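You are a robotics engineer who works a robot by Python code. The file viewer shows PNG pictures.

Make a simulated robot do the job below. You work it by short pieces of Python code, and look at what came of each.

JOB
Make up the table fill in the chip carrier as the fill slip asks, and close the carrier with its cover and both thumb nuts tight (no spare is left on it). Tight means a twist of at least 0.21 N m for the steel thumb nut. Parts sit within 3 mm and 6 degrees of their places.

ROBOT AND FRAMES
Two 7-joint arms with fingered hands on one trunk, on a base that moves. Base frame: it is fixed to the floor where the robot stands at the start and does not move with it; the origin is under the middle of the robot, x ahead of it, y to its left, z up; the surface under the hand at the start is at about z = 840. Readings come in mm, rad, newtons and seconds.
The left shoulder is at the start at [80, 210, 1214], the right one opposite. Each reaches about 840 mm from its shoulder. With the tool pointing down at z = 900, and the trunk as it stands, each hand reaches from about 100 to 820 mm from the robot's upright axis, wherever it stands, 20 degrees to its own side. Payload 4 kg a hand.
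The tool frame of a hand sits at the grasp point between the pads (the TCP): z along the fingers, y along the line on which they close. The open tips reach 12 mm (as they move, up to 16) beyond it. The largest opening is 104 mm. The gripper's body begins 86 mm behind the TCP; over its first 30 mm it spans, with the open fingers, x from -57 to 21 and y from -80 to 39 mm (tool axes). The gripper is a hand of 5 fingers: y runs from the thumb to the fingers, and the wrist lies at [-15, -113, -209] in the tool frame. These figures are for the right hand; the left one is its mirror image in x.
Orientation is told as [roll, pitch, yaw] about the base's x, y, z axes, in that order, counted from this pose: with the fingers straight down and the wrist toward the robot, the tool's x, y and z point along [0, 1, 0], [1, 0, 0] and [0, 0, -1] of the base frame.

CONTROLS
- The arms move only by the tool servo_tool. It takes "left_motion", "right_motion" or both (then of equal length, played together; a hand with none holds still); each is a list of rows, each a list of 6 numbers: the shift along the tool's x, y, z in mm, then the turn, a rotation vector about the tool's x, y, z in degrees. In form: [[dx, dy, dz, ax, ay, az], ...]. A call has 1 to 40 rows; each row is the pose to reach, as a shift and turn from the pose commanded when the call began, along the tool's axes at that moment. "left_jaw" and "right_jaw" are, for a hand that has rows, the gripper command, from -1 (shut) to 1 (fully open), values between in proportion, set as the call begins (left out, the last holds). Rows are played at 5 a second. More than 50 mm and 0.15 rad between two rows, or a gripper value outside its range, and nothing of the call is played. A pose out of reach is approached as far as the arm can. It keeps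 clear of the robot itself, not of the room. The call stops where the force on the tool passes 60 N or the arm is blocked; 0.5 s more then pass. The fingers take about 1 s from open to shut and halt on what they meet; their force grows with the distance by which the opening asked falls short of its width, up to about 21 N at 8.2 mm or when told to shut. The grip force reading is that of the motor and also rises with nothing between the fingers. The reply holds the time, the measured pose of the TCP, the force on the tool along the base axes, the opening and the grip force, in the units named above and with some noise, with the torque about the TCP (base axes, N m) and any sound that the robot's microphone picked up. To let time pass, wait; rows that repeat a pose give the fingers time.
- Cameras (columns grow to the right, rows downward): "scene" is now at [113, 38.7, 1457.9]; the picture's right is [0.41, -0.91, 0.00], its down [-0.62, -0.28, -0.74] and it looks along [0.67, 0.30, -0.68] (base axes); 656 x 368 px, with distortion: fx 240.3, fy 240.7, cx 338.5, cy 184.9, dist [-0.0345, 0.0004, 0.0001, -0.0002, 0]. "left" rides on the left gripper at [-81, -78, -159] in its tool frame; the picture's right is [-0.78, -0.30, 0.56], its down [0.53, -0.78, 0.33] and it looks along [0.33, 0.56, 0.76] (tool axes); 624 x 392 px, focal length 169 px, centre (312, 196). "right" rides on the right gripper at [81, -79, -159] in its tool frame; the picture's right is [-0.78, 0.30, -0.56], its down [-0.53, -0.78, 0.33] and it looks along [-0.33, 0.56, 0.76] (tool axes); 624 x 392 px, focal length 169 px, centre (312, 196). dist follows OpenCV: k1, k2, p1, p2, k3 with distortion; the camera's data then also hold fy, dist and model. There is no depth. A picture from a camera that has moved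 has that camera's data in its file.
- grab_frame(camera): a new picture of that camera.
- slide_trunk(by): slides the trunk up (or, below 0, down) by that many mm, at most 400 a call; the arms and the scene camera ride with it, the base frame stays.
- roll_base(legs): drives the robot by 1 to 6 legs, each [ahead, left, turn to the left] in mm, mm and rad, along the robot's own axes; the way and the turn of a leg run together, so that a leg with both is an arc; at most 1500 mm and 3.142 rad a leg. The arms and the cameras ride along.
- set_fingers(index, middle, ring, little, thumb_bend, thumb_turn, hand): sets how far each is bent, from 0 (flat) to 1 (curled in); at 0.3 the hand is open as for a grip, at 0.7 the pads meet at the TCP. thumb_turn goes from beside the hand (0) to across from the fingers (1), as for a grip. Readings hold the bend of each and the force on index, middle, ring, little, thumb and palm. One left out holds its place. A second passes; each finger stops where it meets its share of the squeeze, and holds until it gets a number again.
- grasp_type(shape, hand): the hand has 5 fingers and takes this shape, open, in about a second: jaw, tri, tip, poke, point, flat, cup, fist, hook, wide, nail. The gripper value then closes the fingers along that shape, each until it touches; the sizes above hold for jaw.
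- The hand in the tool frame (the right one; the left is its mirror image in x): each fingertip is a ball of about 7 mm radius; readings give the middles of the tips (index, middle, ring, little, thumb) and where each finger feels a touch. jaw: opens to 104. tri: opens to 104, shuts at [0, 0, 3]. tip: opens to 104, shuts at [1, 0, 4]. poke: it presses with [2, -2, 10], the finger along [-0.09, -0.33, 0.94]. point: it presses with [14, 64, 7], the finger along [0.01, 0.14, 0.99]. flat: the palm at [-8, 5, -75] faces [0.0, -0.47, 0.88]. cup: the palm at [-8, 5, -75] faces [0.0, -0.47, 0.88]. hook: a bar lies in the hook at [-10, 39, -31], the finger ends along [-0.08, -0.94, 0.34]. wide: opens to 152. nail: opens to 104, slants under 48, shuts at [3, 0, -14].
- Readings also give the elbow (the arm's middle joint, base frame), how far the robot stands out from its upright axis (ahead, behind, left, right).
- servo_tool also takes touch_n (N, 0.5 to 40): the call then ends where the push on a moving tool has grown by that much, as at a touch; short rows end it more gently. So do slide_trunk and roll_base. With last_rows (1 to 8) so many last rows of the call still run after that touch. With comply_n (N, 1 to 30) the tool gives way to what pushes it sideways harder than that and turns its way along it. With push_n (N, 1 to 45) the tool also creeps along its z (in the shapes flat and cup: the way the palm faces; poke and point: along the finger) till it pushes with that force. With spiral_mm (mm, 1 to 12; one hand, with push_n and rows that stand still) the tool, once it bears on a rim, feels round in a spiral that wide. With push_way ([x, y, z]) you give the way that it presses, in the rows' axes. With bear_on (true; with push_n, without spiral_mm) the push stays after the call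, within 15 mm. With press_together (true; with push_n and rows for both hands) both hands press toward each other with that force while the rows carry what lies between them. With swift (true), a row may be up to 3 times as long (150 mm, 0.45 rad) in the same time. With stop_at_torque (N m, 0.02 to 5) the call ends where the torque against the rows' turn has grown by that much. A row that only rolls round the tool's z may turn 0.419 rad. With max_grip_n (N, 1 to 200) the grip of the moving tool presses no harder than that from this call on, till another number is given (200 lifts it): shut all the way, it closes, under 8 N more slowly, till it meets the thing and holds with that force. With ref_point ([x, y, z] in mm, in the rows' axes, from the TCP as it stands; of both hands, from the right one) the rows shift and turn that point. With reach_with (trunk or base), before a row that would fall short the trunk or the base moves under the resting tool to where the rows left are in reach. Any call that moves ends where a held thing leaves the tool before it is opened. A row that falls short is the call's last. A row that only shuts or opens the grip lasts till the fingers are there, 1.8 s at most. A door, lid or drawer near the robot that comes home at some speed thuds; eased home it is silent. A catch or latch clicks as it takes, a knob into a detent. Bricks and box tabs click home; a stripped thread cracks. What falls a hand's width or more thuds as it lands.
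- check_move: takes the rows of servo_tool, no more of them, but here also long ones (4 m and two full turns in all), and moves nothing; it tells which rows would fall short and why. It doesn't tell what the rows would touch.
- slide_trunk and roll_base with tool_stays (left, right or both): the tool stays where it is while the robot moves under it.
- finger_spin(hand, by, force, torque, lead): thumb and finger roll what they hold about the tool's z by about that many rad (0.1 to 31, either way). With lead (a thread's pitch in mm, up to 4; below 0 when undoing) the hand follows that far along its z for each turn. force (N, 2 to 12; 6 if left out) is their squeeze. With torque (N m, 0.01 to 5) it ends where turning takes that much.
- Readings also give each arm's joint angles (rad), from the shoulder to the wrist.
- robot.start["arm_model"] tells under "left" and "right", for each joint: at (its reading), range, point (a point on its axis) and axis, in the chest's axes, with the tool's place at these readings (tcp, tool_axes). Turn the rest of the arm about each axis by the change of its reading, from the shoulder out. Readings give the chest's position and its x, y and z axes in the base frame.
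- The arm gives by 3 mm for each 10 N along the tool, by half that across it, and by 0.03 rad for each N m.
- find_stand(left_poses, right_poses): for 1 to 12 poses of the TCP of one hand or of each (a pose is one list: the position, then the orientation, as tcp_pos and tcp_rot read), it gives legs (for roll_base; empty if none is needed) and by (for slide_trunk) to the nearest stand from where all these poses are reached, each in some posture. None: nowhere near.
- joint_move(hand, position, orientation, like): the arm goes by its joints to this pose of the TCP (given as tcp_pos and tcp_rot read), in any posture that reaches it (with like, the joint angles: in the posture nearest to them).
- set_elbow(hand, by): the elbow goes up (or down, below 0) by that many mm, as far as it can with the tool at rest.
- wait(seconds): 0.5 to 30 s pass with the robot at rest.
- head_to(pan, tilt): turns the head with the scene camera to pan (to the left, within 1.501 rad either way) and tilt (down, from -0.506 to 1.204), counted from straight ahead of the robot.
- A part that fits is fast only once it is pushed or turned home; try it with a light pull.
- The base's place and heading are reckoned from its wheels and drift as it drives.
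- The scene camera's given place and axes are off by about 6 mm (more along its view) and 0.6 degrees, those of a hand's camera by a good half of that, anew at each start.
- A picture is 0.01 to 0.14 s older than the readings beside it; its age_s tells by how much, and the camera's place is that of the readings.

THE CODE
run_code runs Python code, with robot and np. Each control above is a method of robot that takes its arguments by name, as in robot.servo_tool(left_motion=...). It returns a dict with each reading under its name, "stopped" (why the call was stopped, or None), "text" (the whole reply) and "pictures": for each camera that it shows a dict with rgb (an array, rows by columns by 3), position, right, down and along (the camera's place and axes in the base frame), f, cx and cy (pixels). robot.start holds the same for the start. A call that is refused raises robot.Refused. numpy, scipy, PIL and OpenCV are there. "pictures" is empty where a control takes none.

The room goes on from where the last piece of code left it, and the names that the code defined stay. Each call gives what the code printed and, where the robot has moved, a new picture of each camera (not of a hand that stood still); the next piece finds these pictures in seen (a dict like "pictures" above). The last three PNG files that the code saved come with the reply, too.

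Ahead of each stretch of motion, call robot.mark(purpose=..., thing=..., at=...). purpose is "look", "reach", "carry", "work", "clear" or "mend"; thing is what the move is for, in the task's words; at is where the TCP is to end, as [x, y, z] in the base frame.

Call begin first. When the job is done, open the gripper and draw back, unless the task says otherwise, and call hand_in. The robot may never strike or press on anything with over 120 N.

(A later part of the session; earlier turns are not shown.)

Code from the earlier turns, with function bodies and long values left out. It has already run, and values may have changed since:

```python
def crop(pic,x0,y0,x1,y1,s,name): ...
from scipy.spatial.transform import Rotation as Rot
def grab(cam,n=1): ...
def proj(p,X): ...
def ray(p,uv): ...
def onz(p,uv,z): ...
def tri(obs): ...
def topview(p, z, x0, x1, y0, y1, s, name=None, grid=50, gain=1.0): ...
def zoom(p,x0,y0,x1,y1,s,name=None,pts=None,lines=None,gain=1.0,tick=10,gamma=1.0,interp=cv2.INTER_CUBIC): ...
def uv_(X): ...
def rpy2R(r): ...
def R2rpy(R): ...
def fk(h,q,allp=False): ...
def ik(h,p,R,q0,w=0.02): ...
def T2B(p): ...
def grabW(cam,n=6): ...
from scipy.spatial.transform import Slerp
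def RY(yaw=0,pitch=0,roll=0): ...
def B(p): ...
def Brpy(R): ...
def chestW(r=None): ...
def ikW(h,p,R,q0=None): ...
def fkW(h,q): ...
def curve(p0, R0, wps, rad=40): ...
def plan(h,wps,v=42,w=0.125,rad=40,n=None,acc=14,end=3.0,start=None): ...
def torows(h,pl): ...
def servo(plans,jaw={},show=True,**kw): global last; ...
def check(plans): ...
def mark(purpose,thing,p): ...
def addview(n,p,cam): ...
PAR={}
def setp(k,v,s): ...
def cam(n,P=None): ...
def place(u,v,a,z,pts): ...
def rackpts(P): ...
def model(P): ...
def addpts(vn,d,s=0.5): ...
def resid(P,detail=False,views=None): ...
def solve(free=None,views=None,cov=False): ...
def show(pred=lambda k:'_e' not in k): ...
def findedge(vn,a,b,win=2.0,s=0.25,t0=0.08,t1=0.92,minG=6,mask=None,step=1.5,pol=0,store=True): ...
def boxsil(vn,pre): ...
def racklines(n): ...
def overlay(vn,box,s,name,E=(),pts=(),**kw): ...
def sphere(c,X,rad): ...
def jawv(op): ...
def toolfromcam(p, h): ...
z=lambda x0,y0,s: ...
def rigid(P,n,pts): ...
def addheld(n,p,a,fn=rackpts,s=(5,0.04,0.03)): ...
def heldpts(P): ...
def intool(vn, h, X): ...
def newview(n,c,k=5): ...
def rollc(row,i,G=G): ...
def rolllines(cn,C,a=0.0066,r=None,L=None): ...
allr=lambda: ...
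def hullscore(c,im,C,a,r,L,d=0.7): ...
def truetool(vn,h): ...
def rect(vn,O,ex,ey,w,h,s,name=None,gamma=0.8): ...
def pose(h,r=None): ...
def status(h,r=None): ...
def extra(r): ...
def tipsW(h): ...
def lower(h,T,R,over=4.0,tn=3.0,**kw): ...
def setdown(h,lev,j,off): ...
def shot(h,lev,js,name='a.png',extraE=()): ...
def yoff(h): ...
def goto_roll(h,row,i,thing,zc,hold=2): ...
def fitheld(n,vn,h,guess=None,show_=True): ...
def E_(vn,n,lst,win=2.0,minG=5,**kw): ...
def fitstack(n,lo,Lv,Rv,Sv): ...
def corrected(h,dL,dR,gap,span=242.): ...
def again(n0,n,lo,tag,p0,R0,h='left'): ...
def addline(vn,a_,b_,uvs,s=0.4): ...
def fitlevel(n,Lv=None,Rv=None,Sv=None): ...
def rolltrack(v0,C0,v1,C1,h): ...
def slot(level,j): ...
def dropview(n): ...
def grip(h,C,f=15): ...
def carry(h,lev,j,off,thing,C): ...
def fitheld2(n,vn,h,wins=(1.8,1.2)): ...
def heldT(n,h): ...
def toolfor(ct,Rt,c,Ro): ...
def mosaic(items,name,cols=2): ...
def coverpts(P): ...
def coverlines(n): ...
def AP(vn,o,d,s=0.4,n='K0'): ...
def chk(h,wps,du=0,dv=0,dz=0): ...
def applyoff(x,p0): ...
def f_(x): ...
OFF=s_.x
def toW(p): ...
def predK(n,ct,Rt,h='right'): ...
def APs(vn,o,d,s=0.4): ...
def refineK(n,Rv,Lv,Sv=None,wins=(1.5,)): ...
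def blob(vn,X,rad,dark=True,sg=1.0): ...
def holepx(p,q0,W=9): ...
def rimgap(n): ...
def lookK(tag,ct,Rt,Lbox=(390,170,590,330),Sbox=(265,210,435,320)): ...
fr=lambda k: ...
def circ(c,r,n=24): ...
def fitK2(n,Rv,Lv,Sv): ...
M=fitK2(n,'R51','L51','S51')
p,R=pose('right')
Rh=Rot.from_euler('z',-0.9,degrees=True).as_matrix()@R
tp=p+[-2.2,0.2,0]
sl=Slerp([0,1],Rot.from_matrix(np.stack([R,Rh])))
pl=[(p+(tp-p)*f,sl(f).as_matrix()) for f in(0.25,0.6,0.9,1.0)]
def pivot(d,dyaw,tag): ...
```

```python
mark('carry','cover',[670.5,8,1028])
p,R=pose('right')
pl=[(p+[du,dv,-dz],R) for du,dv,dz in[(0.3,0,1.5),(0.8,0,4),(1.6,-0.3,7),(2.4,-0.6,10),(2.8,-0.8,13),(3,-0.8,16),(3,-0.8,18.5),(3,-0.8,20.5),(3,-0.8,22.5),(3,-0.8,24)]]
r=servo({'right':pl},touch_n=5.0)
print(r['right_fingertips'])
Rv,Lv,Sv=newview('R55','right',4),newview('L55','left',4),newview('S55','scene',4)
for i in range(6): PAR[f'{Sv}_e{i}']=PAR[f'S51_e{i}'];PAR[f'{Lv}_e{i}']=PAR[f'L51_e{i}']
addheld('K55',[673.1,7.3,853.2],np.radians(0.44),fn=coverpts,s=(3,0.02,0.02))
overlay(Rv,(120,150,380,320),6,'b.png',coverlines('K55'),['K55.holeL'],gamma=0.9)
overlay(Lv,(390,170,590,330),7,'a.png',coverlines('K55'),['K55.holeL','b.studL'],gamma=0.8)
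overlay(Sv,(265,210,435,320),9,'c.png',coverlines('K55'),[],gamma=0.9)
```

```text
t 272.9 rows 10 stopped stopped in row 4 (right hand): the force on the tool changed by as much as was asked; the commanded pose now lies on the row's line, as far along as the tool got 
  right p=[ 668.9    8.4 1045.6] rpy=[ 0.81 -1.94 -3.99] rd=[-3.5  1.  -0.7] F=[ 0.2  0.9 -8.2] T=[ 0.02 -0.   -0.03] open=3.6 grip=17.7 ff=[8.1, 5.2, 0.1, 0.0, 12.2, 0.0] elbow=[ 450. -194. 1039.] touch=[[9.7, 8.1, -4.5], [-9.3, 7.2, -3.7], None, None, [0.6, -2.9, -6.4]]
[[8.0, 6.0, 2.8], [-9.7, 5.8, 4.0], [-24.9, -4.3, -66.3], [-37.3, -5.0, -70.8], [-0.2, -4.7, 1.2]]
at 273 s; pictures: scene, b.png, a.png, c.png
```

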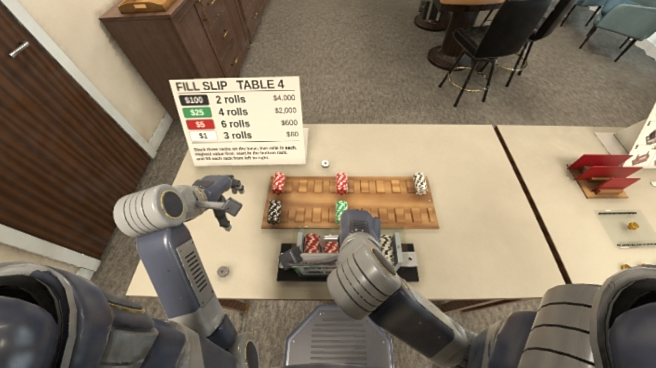

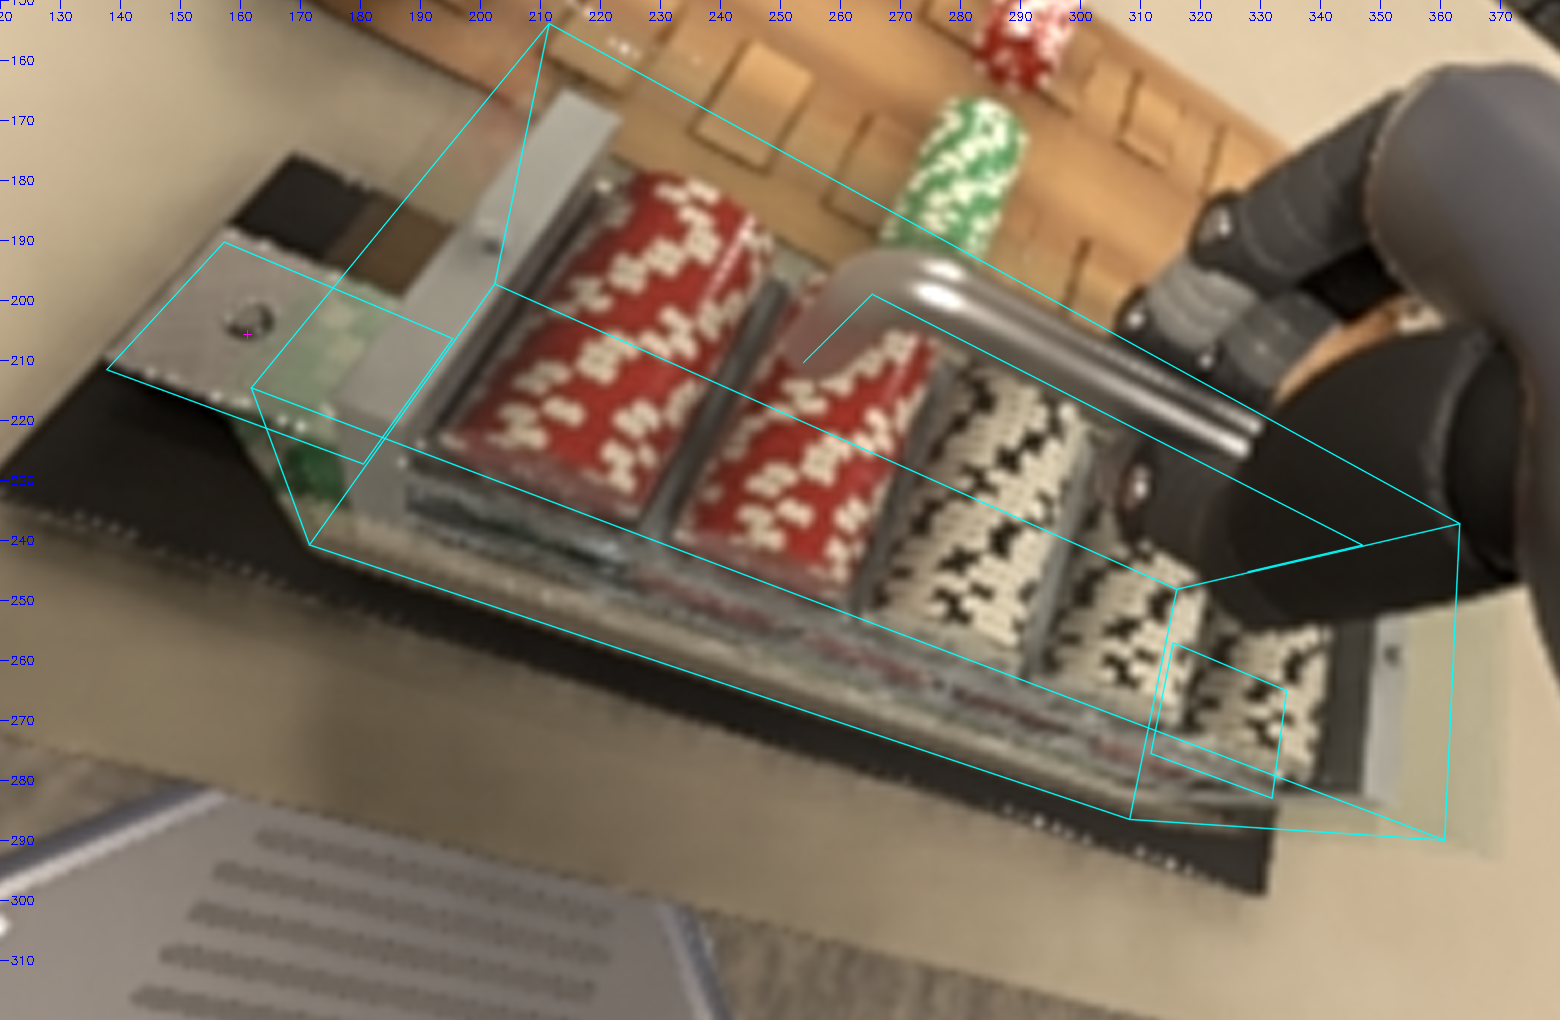

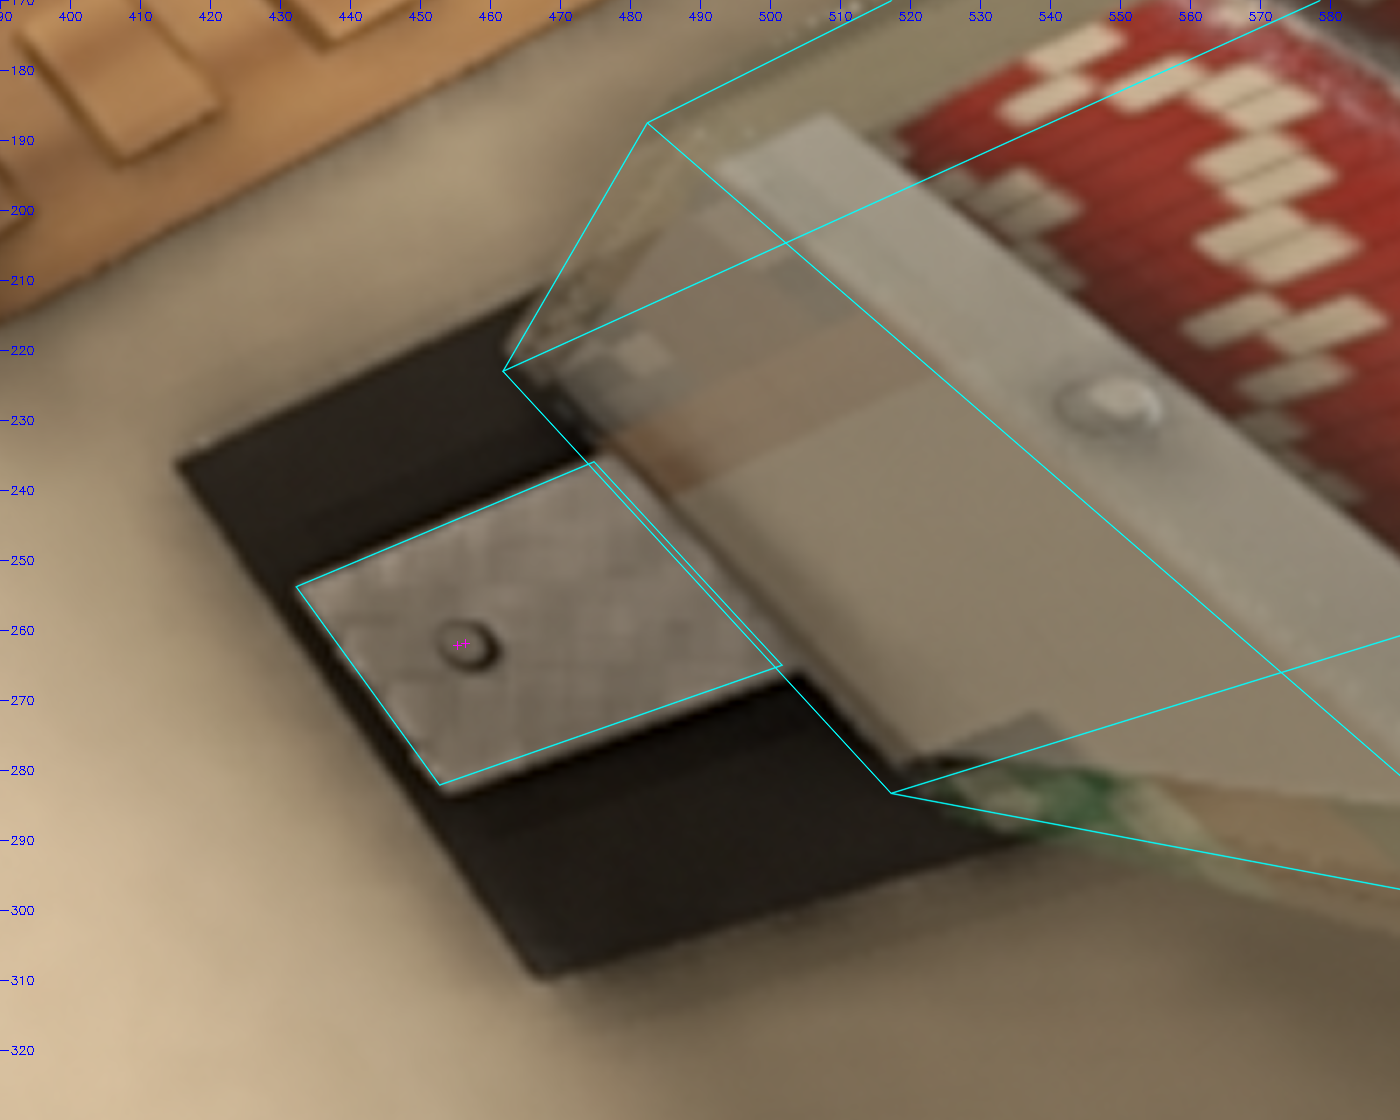

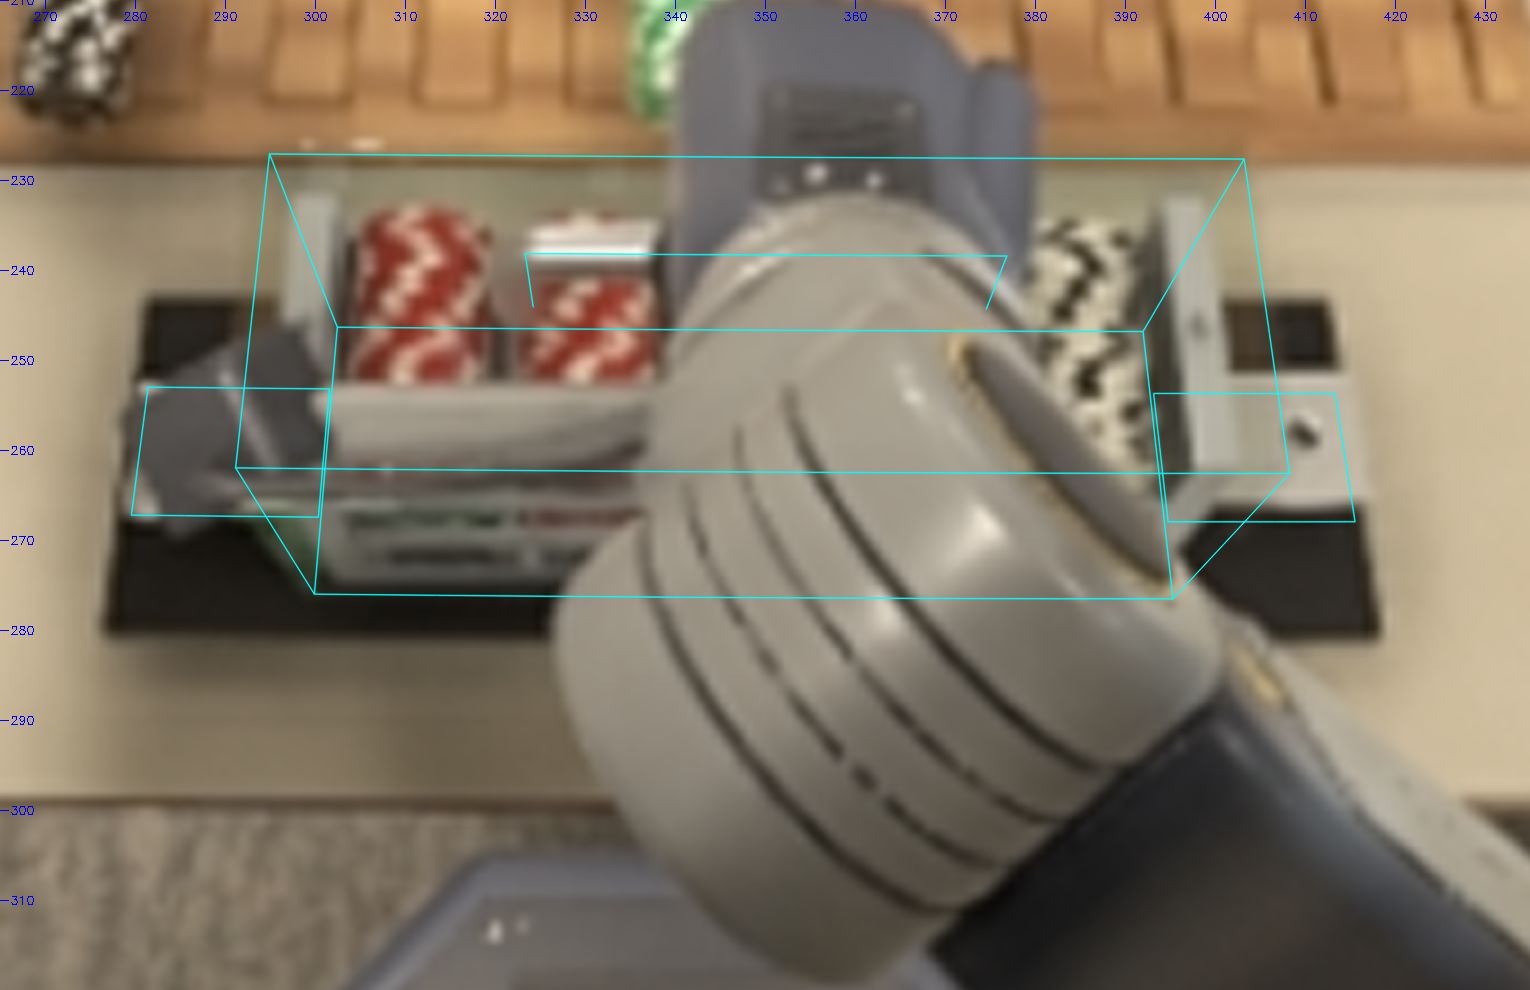

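```python
n='K55';addheld(n,[673.1,7.0,869],np.radians(0.4),fn=coverpts,s=(5,0.03,0.03))
newview('S55','scene',10)
AP('R55',(120,150,6),dict(holeL=(248,322),LFto=(228,229),LNto=(104,358)),n=n)
AP('R55',(120,150,6),dict(postL=(815,340),RNt=(1507,862)),1.0,n=n)
APs('R55',(120,150,6),{'H37.LFot':(565,88),'H37.LFit':(621,116),'b.FLt':(294,152),'b.NRt':(1267,897)},0.5)
AP('L55',(390,170,7),dict(holeL=(468,646),LFto=(296,584),LNto=(446,799),LNti=(802,670)),n=n)
APs('L55',(390,170,7),{'b.FLt':(172,464),'b.NLt':(539,982),'H37.LFit':(826,111),'H37.LFot':(718,165)},0.5)
AP('S55',(265,210,9),dict(RFto=(1355,373),RNto=(1372,503),holeR=(1303,435)),0.35,n=n)
APs('S55',(265,210,9),{'b.FLt':(146,297),'b.FRt':(1330,298)},0.35)
M=fitK2(n,'R55','L55','S55');rimgap(n)
mosaic([('S54',(395,240,425,285),20,None),('S55',(395,240,425,285),20,dict(lines=[circ(M['b.studR'],4),circ(M[n+'.holeR'],4.5),[M[n+'.'+k] for k in('RFti','RFto','RNto','RNti')],[M['b.'+k] for k in('FLt','FRt','NRt','NRb','NLb')]])),('S55',(395,240,425,285),20,None)],'c.png',cols=3)
mosaic([('L55',(445,250,470,275),30,None),('R55',(148,190,173,215),30,None)],'a.png',cols=2)
```

```text
K55_u=672.84(0.26)  K55_v=6.78(0.21)  K55_z=870.69(0.90)  K55_a=0.58(0.08)  K55_rx=-1.45(0.28)  K55_ry=-0.98(0.41)
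hole-studtop L [-0.6 -0.5 -7.5] R [ 0.1 -0.6  1.4]
[array([  2.5,   1.3, -13.5]), array([169.5, -15.3, 181.3]), array([-179.8,   12.7,  167.5])]
('R55', 'K55.RNt') [-0.2 -1.6]
('L55', 'K55.holeL') [-0.7  0.3]
('L55', 'K55.LNto') [-0.2 -0.8]
('L55', 'H37.LFot') [-0.8 -0.2]
LFot gap to outer wall u,v: 2.5 9.1 depth 120.6
LNot gap to outer wall u,v: 7.7 8.7 depth 121.9
RFot gap to outer wall u,v: 3.9 5.4 depth 114.6
RNot gap to outer wall u,v: 6.3 5.8 depth 115.8
at 273 s; pictures: c.png, a.png
```

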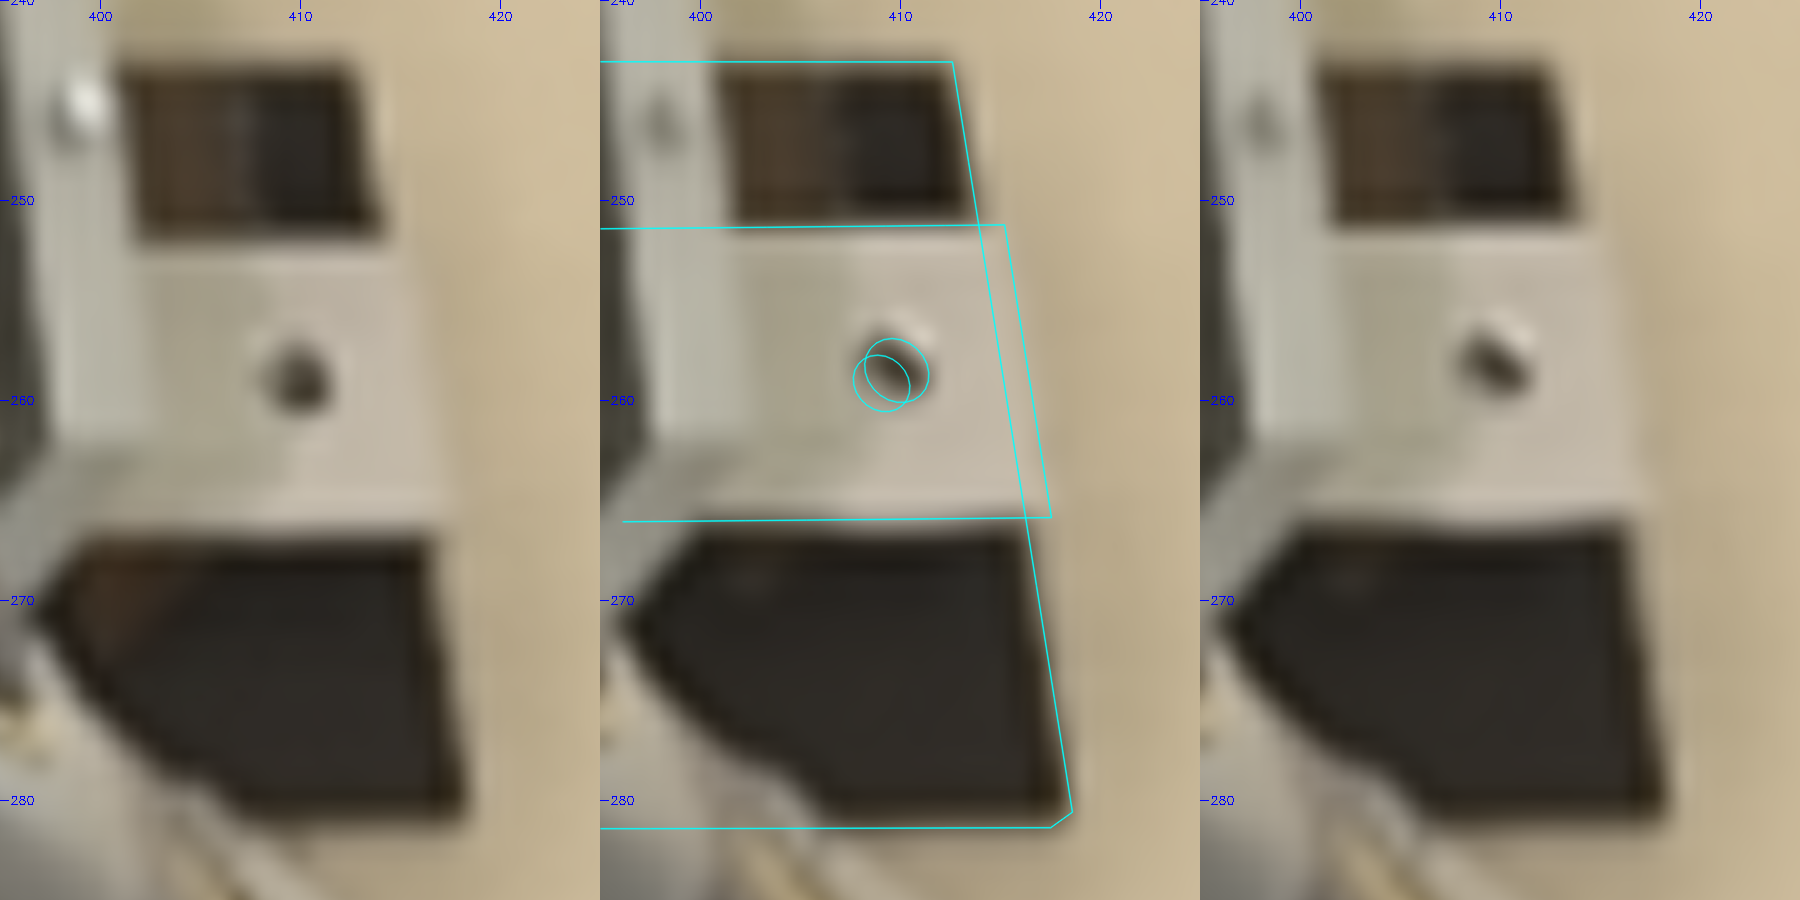

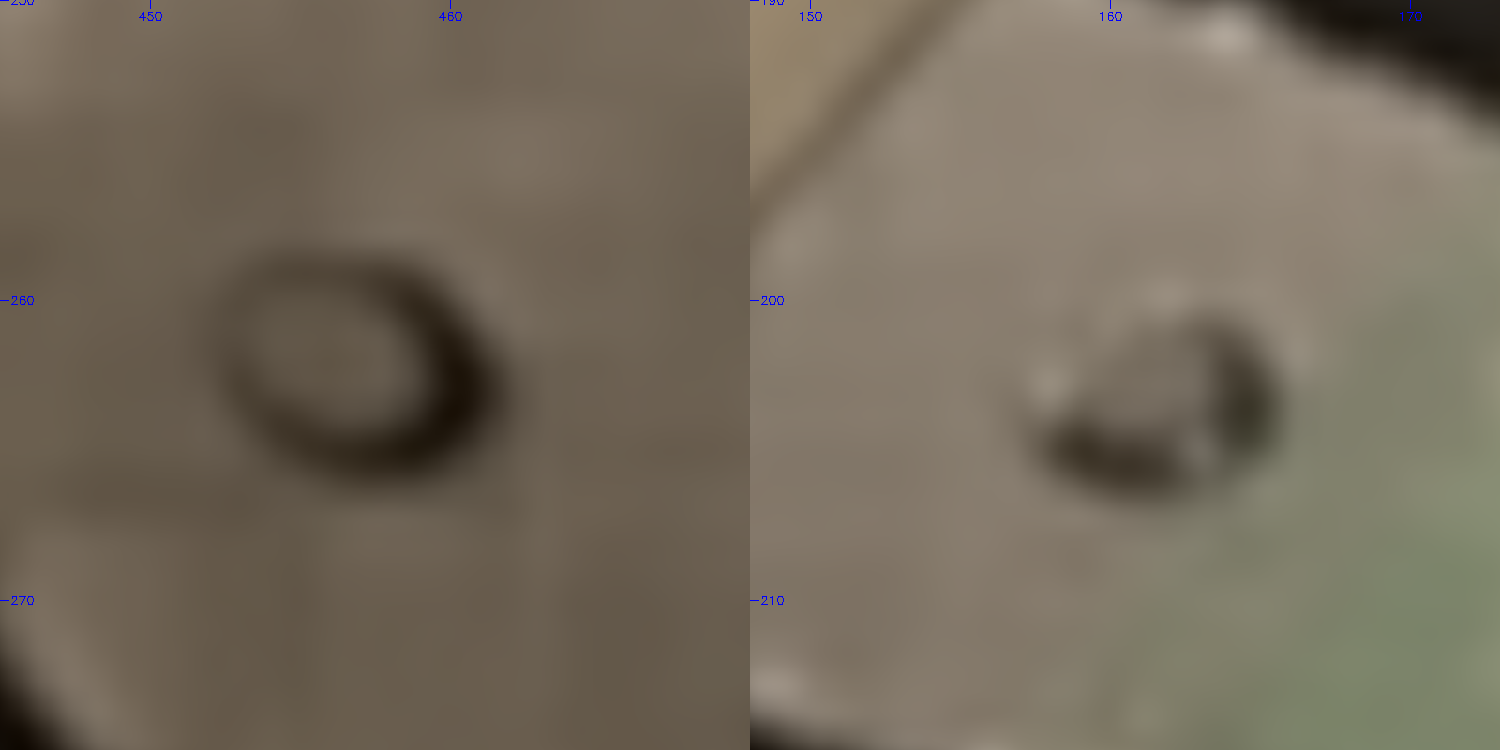

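```python
def lookR(tag,prev):
    Rv,Lv,Sv=newview('R'+tag,'right',3),newview('L'+tag,'left',4),newview('S'+tag,'scene',8)
    for i in range(6): PAR[f'{Sv}_e{i}']=PAR[f'S55_e{i}']
    mosaic([('S'+prev,(395,240,425,285),20,None),(Sv,(395,240,425,285),20,dict(lines=[circ(M['b.studR'],4),circ(M['b.studR']+[0,0,6],4.5),[M['b.'+k] for k in('FLt','FRt','NRt','NRb','NLb')]])),(Sv,(395,240,425,285),20,None)],'c.png',cols=3)
    mosaic([(Lv,(445,250,470,275),30,None),(Rv,(148,190,173,215),30,None)],'a.png',cols=2)
mark('mend','cover',[669.5,9.5,1028])
p,R=pose('right')
pl=[(p+[du,dv,-dz],R) for du,dv,dz in[(0,0.8,-0.3),(0,1.5,-0.3),(0,1.5,0.7),(0,1.5,2),(0,1.5,3.5),(0,1.5,5),(0.3,1.3,7),(0.8,1,10),(1.2,0.6,13),(1.5,0.3,16),(1.5,0,18.5),(1.5,0,20.5),(1.5,0,22.5),(1.5,0,24)]]
r=servo({'right':pl},touch_n=6.0)
lookR('56','55')
```

```text
t 276.1 rows 14 stopped stopped in row 13 (right hand): the force on the tool changed by as much as was asked; the commanded pose now lies on the row's line, as far along as the tool got 
  right p=[ 670.     9.1 1028.7] rpy=[ 0.93 -1.92 -4.08] rd=[-3.  -0.3  0. ] F=[-0.5  0.3 -7.2] T=[ 0.02  0.   -0.04] open=1.3 grip=17.9 ff=[9.3, 5.6, 0.0, 0.0, 12.8, 0.0] elbow=[ 435. -208. 1042.] touch=[[8.5, 6.8, -6.9], [-8.7, 4.4, -3.1], None, None, [-0.6, -3.0, -6.4]]
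at 276 s; pictures: scene, right, c.png, a.png
```

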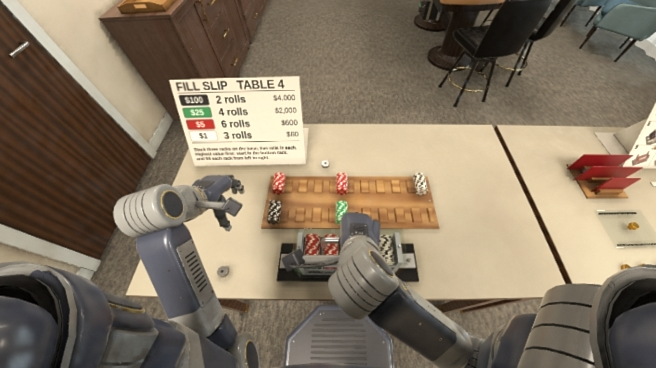

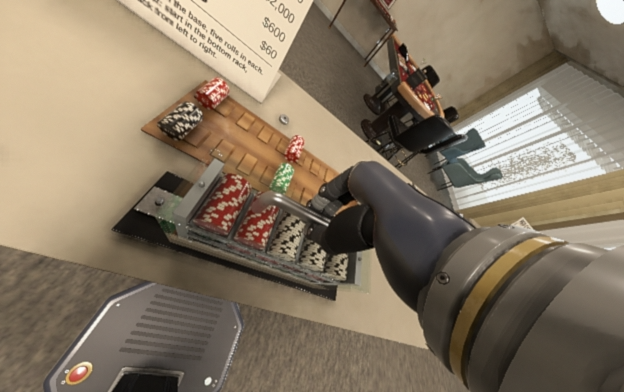

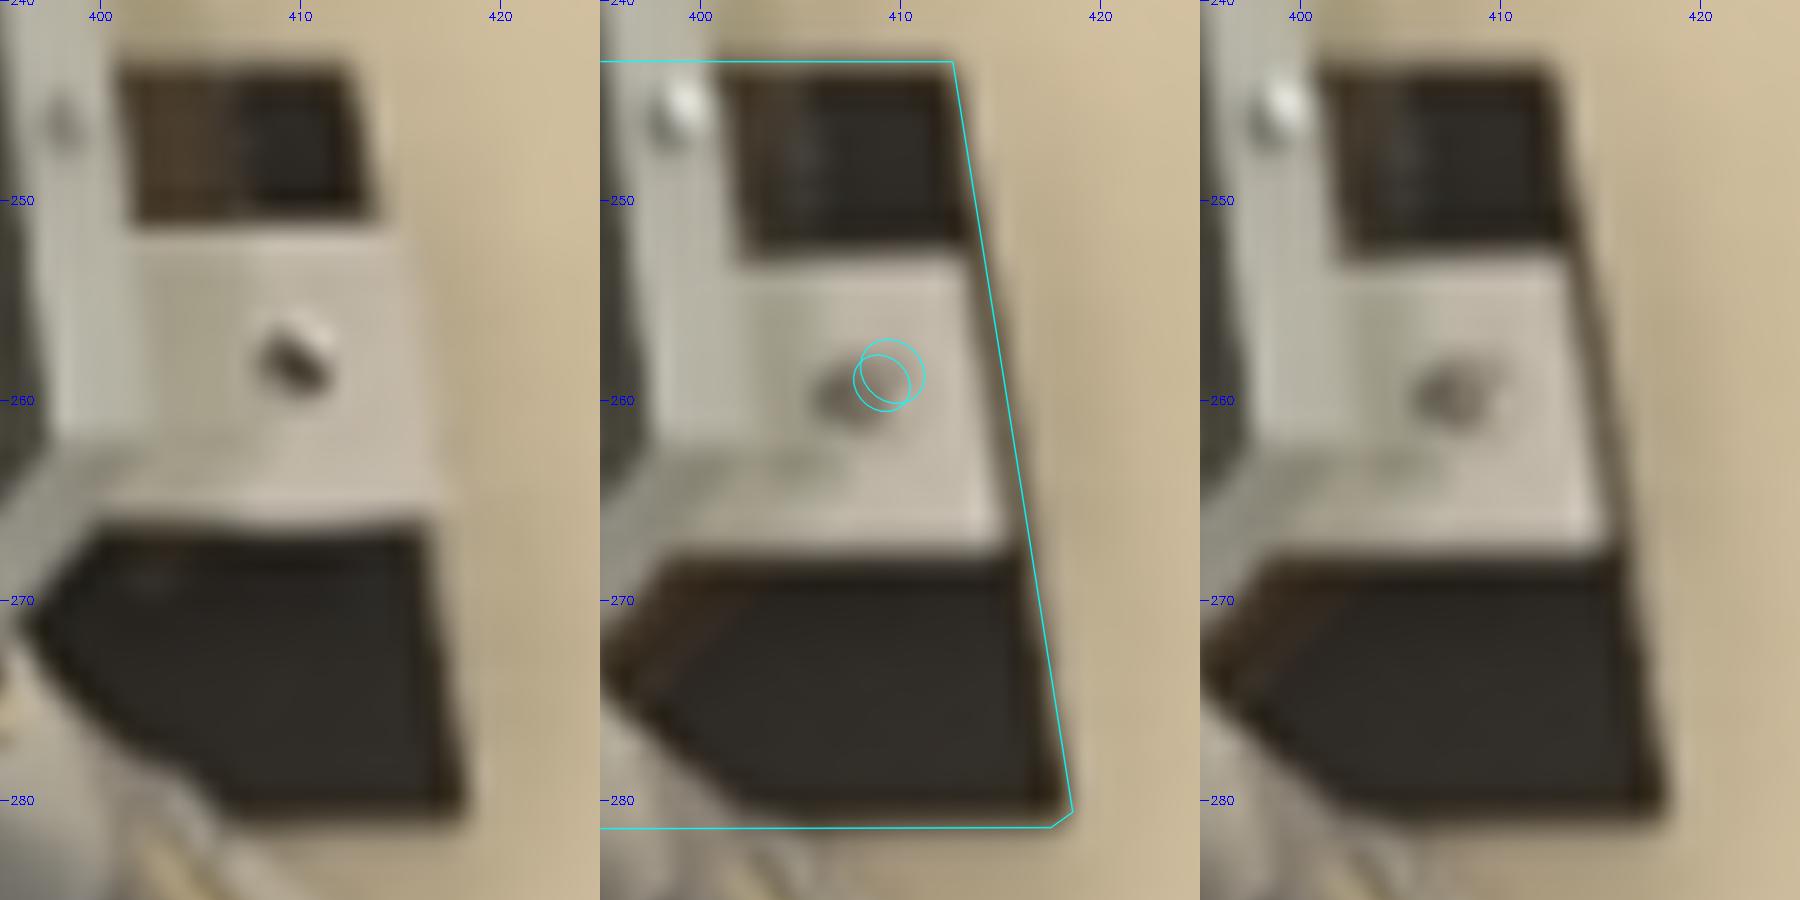

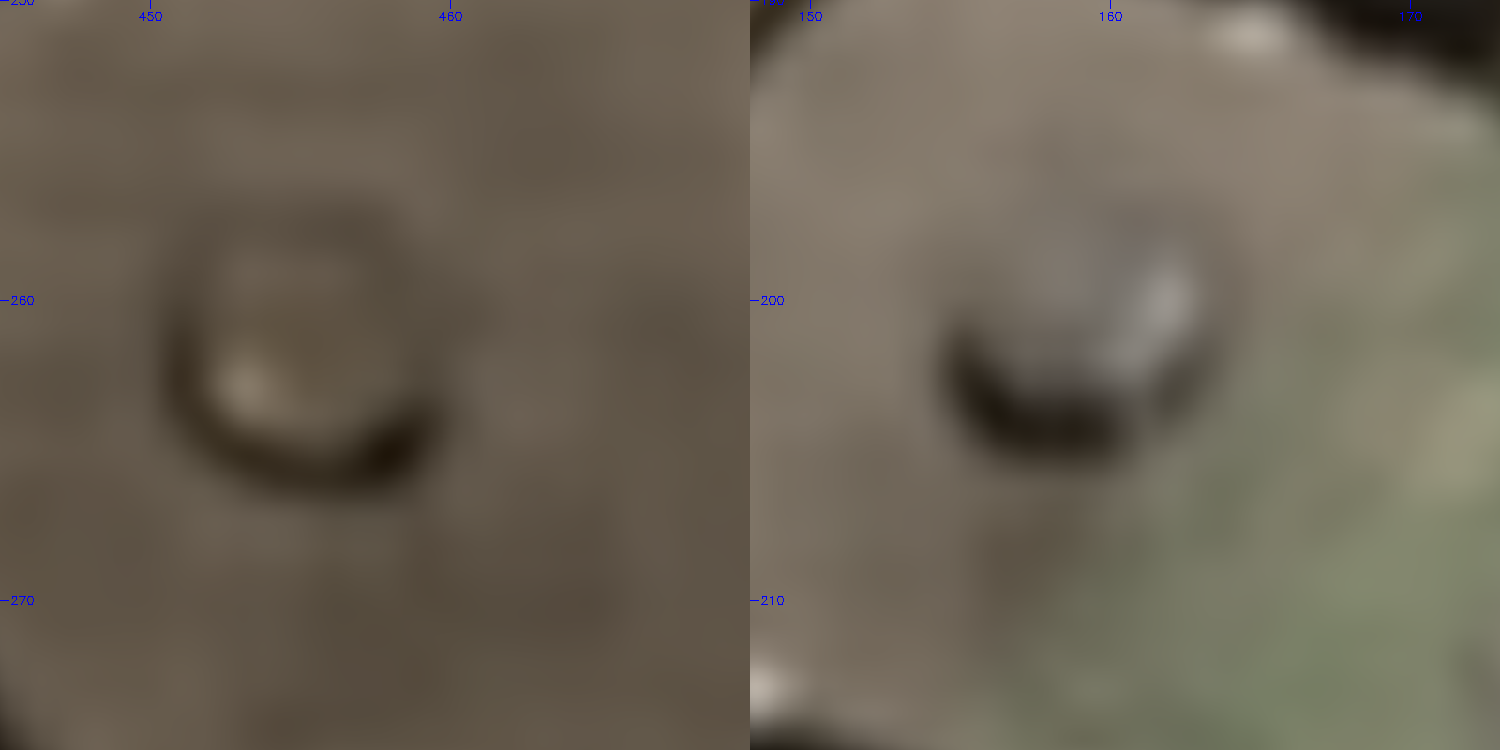

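```python
def lowelbow(h,p,R):
    c,A=chestW();sh=c+A@np.array([77.3,212 if h=='left' else -212,0])+[OFF[0],OFF[1],0]
    w=p+R@np.array([15 if h=='left' else -15,-113.5,-209]);d=w-sh;L=np.linalg.norm(d);a=d/L
    rad=np.sqrt(max(300.6**2-L*L/4,0));dn=np.array([0,0,-1.])+a*a[2];dn/=np.linalg.norm(dn)
    return sh,(sh+w)/2+rad*dn,w,L
def dbox(X,lo,hi): return np.linalg.norm(np.maximum(0,np.maximum(np.array(lo)-X,X-np.array(hi))),axis=-1)
def dcar(X): return np.minimum(dbox(X,[630,-127.5,850],[716.5,142,1001.5]),dbox(X,[666,-60,1000],[680,74.5,1048.5]))
def clear(h,pl):
    out=[]
    for p,R in pl:
        sh,e,w,L=lowelbow(h,p,R);t=np.linspace(0,1,15)[:,None];sx=-1 if h=='left' else 1
        hb=p+np.array([[sx*x,y,zz] for x in(-58,24) for y,zz in((-80,-116),(-80,-86),(45,-116),(50,-40),(-45,-20))]+[[0,y,11] for y in(-35,35)])@R.T
        camp=p+R@np.array([81*sx,-79,-159])
        out.append([dcar(e)-55,(dcar(sh+(e-sh)*t)-55).min(),(dcar(e+(w-e)*t)-45).min(),dcar(w)-55,dcar(hb).min(),dcar(camp)-33,L])
    return np.array(out)
print(lowelbow('right',*pose('right')),lowelbow('left',*pose('left')),status('left'))
print('board corner',onz(cam('S42'),np.array([303.3,156.5]),845))
p,R=pose('right');M=model(PAR)
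for yaw in(20,30,40):
    R2=RY(yaw);n2=np.r_[M['n2'][:2],853.5]
    pl=plan('right',[(np.r_[p[:2],1085],R,25),([960,45,1085],RY(yaw*0.8),70),(n2+[0,0,110],R2,40),(n2,R2)],v=44)
    c=clear('right',pl);print(yaw,len(pl),c[:,:6].min(0).round(0),c[:,6].max().round(0),check({'right':pl}).split('\n')[0][:250])
def nutlines(c,D=30,H=12.5): return [circ(np.r_[c[:2],c[2]+H],D/2,40),circ(c,D/2,40),circ(np.r_[c[:2],c[2]+H],3.5)]
mosaic([('R42',(148,200,188,240),18,dict(lines=nutlines(np.r_[M['n2'][:2],842.3]))),('R28',(200,75,240,115),18,dict(lines=nutlines(np.r_[M['n2'][:2],842.3]))),('L42',(327,310,367,350),18,dict(lines=nutlines(np.r_[M['n1'][:2],842.3]))),('R46',(28,166,68,206),18,dict(lines=nutlines(np.r_[M['n1'][:2],842.3])))],'a.png')
```

```text
(array([ 456.49, -179.96, 1337.54]), array([ 444.19, -203.91, 1038.15]), array([ 548.55,   -0.64, 1233.47]), np.float64(226.85076750983842)) (array([ 453.43,  244.03, 1337.41]), array([ 432.94,  236.85, 1037.6 ]), array([ 638.94,  309.03, 1244.27]), np.float64(217.5161645700769)) left p=[ 752.4  294.  1035.3] rpy=[-0.1   0.01  0.15] rd=[-2.4 -2.7 -2.2] F=[-0.6  1.1  0.1] T=[-0.02  0.01 -0.03] open=84.5 grip=0.0 ff=[0.0, 0.0, 0.1, 0.0, 0.0, 0.0] elbow=[ 432.  220. 1036.] touch=None
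board corner [1034.55  162.13  845.  ]
20 17 [ 24.  24.  33. 166.  25. 134.] 587.0 every row is in reach
30 17 [ 26.  26.  35. 173.  25. 134.] 590.0 every row is in reach
40 17 [ 28.  28.  38. 173.  25. 134.] 596.0 every row is in reach
at 276 s; pictures: scene, a.png
```

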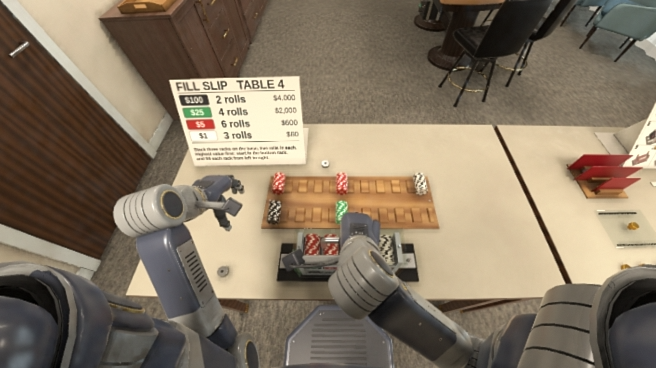

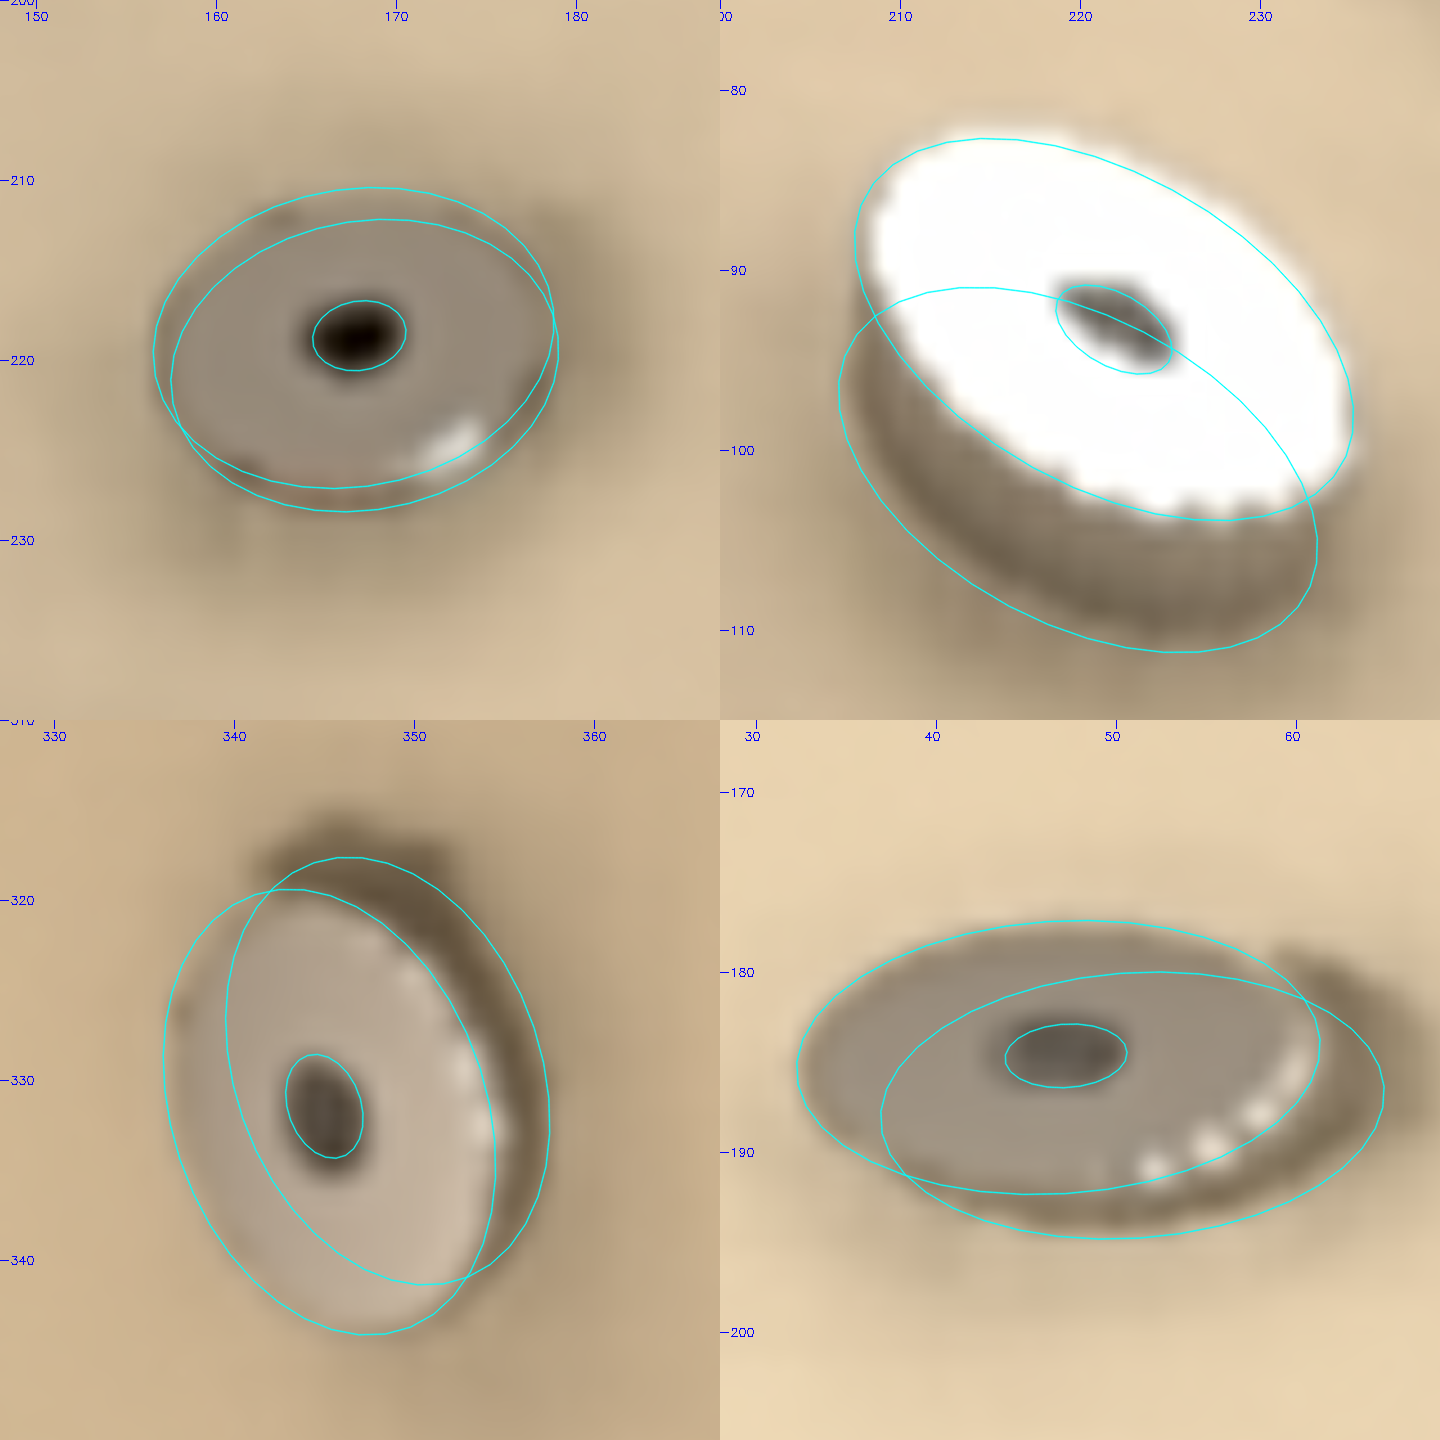

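```python
R2=RY(25)
pl=plan('right',[(np.r_[p[:2],1090],R,25),([800,10,1110],RY(8),60),([1005,60,1100],RY(22),70),(n2+[0,0,100],R2,40),(n2,R2)],v=44)
c=clear('right',pl)
for (q,Rq),cc in zip(pl,c): print(q.round(0),cc.round(0),lowelbow('right',q,Rq)[1].round(0))
_c=chestW
for dz in(-15,-30):
    chestW=lambda r=None,dz=dz:(_c()[0]+[0,0,dz],_c()[1])
    print(dz,clear('right',pl[-4:]).round(0)[:,[0,1,2,6]].tolist())
chestW=_c
print(robot.check_move(right_motion=torows('right',pl))['text'])
```

```text
[ 670.    9. 1039.] [141. 141. 135. 173.  25. 134. 222.] [ 449. -195. 1037.]
[ 670.    9. 1063.] [124. 124. 127. 194.  26. 156. 213.] [ 461. -172. 1037.]
[ 688.    9. 1092.] [ 97.  97. 107. 213.  34. 177. 212.] [ 484. -136. 1041.]
[ 730.   10. 1099.] [ 74.  74.  84. 208.  42. 177. 233.] [ 509. -123. 1047.]
[ 772.   11. 1105.] [ 52.  52.  62. 210.  73. 182. 262.] [ 538. -114. 1056.]
[ 815.   16. 1108.] [ 37.  37.  47. 214. 111. 190. 298.] [ 565. -108. 1067.]
[ 856.   24. 1107.] [ 32.  32.  42. 221. 142. 200. 336.] [ 589. -105. 1078.]
[ 898.   34. 1105.] [ 26.  26.  36. 233. 174. 215. 377.] [ 611. -101. 1092.]
[ 939.   44. 1103.] [ 23.  23.  33. 251. 210. 235. 418.] [ 634.  -98. 1109.]
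[ 979.   55. 1093.] [ 32.  32.  42. 266. 239. 251. 460.] [ 653.  -96. 1127.]
[1007.   66. 1063.] [ 38.  38.  48. 264. 253. 252. 493.] [ 661.  -95. 1135.]
[1018.   74. 1023.] [ 36.  36.  46. 247. 244. 234. 514.] [ 659.  -95. 1132.]
[1026.   81.  982.] [ 35.  35.  45. 229. 236. 214. 533.] [ 657.  -94. 1131.]
[1030.   86.  940.] [ 35.  35.  43. 207. 232. 196. 552.] [ 657.  -94. 1131.]
[1031.   87.  904.] [ 36.  36.  40. 190. 231. 184. 566.] [ 658.  -93. 1132.]
[1031.   87.  878.] [ 38.  38.  40. 179. 231. 178. 577.] [ 661.  -92. 1136.]
[1031.   87.  861.] [ 42.  42.  42. 173. 231. 176. 584.] [ 666.  -90. 1141.]
[1031.   87.  854.] [ 45.  45.  44. 171. 231. 176. 588.] [ 668.  -89. 1145.]
-15 [[21.0, 21.0, 27.0, 560.0], [23.0, 23.0, 25.0, 570.0], [25.0, 25.0, 26.0, 578.0], [26.0, 26.0, 27.0, 581.0]]
-30 [[9.0, 9.0, 15.0, 555.0], [9.0, 9.0, 12.0, 564.0], [10.0, 10.0, 11.0, 571.0], [10.0, 10.0, 11.0, 575.0]]
every row is in reach
right fingertips at the last pose, as now bent (base frame): [[976.0, 341.0, 853.0], [985.0, 325.0, 854.0], [989.0, 309.0, 922.0], [996.0, 299.0, 927.0], [974.0, 327.0, 854.0]]
at 276 s; pictures: scene
```

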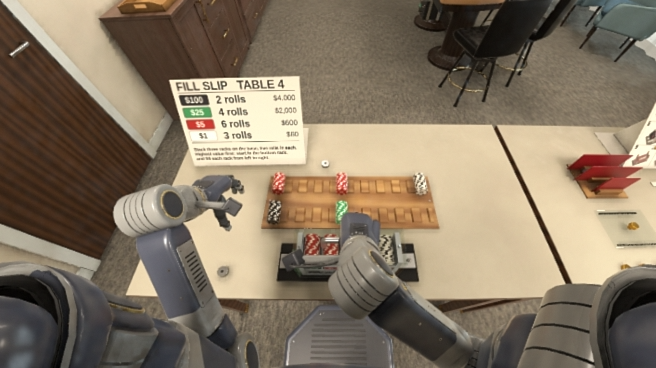

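```python
p,R=pose('right');n1=np.r_[M['n1'][:2],853.5]
plR=[(p+[0,0,-1.2],R),(p+[0,0,-1.2],R),(p+[0,0,-1.0],R)]+plan('right',[(np.r_[p[:2],1090],R,25),([800,-15,1112],RY(8),60),([1015,5,1108],RY(20),70),(n2+[0,0,130],R2,40),(n2+[0,0,55],R2)],v=44)
c=clear('right',plR);print(c[:,:3].min(0).round(0),len(plR))
pL=pose('left')
plL=[pL]*3+plan('left',[(n1+[10,-5,110],RY(8),50),(n1+[0,0,55],RY(10))],v=20,acc=6,n=len(plR)-5)
txt=check({'right':plR,'left':plL});print(txt.split('\n')[0]);assert txt.startswith('every row')
mark('reach','thumb nuts',n2+[0,0,55])
r=servo({'right':plR,'left':plL},jaw={'right':jawv(50),'left':jawv(84)})
print(r['chest position'],r['left_joint angles'],r['right_joint angles'])
Rv,Lv,Sv=newview('R57','right',3),newview('L57','left',3),newview('S57','scene',5)
addheld('K57',[673.1,7.3,853.2],np.radians(0.44),fn=coverpts,s=(3,0.02,0.02))
overlay(Sv,(265,210,435,320),9,'c.png',coverlines('K57'),[],gamma=0.9)
```

```text
[29. 29. 39.] 20
every row is in reach
t 280.9 rows 20 stopped None 
  right p=[1032.    89.   911.8] rpy=[ 0.11 -0.18 25.14] rd=[-4.7  1.1 -0.4] F=[-0.  -0.5  1.2] T=[-0.01  0.03  0.02] open=50.5 grip=0.1 ff=[0.0, 0.0, 0.0, 0.0, 0.0, 0.0] elbow=[ 640.  -61. 1132.] touch=None
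  left p=[640.8 367.2 909.7] rpy=[ 0.27 -0.05  9.77] rd=[-3.5 -2.7 -1.4] F=[ 0.9 -0.  -0.7] T=[ 0.03 -0.02  0.01] open=84.5 grip=0.1 ff=[0.1, 0.0, 0.0, 0.1, 0.0, 0.0] elbow=[ 429.   71. 1093.] touch=None
[359.8, 122.5, 1339.2] [1.468, -0.541, -0.251, 2.121, 0.456, -1.302, -1.166] [-0.525, 0.876, 0.387, 0.625, -0.185, -0.822, -0.178]
at 281 s; pictures: scene, right, left, c.png
```

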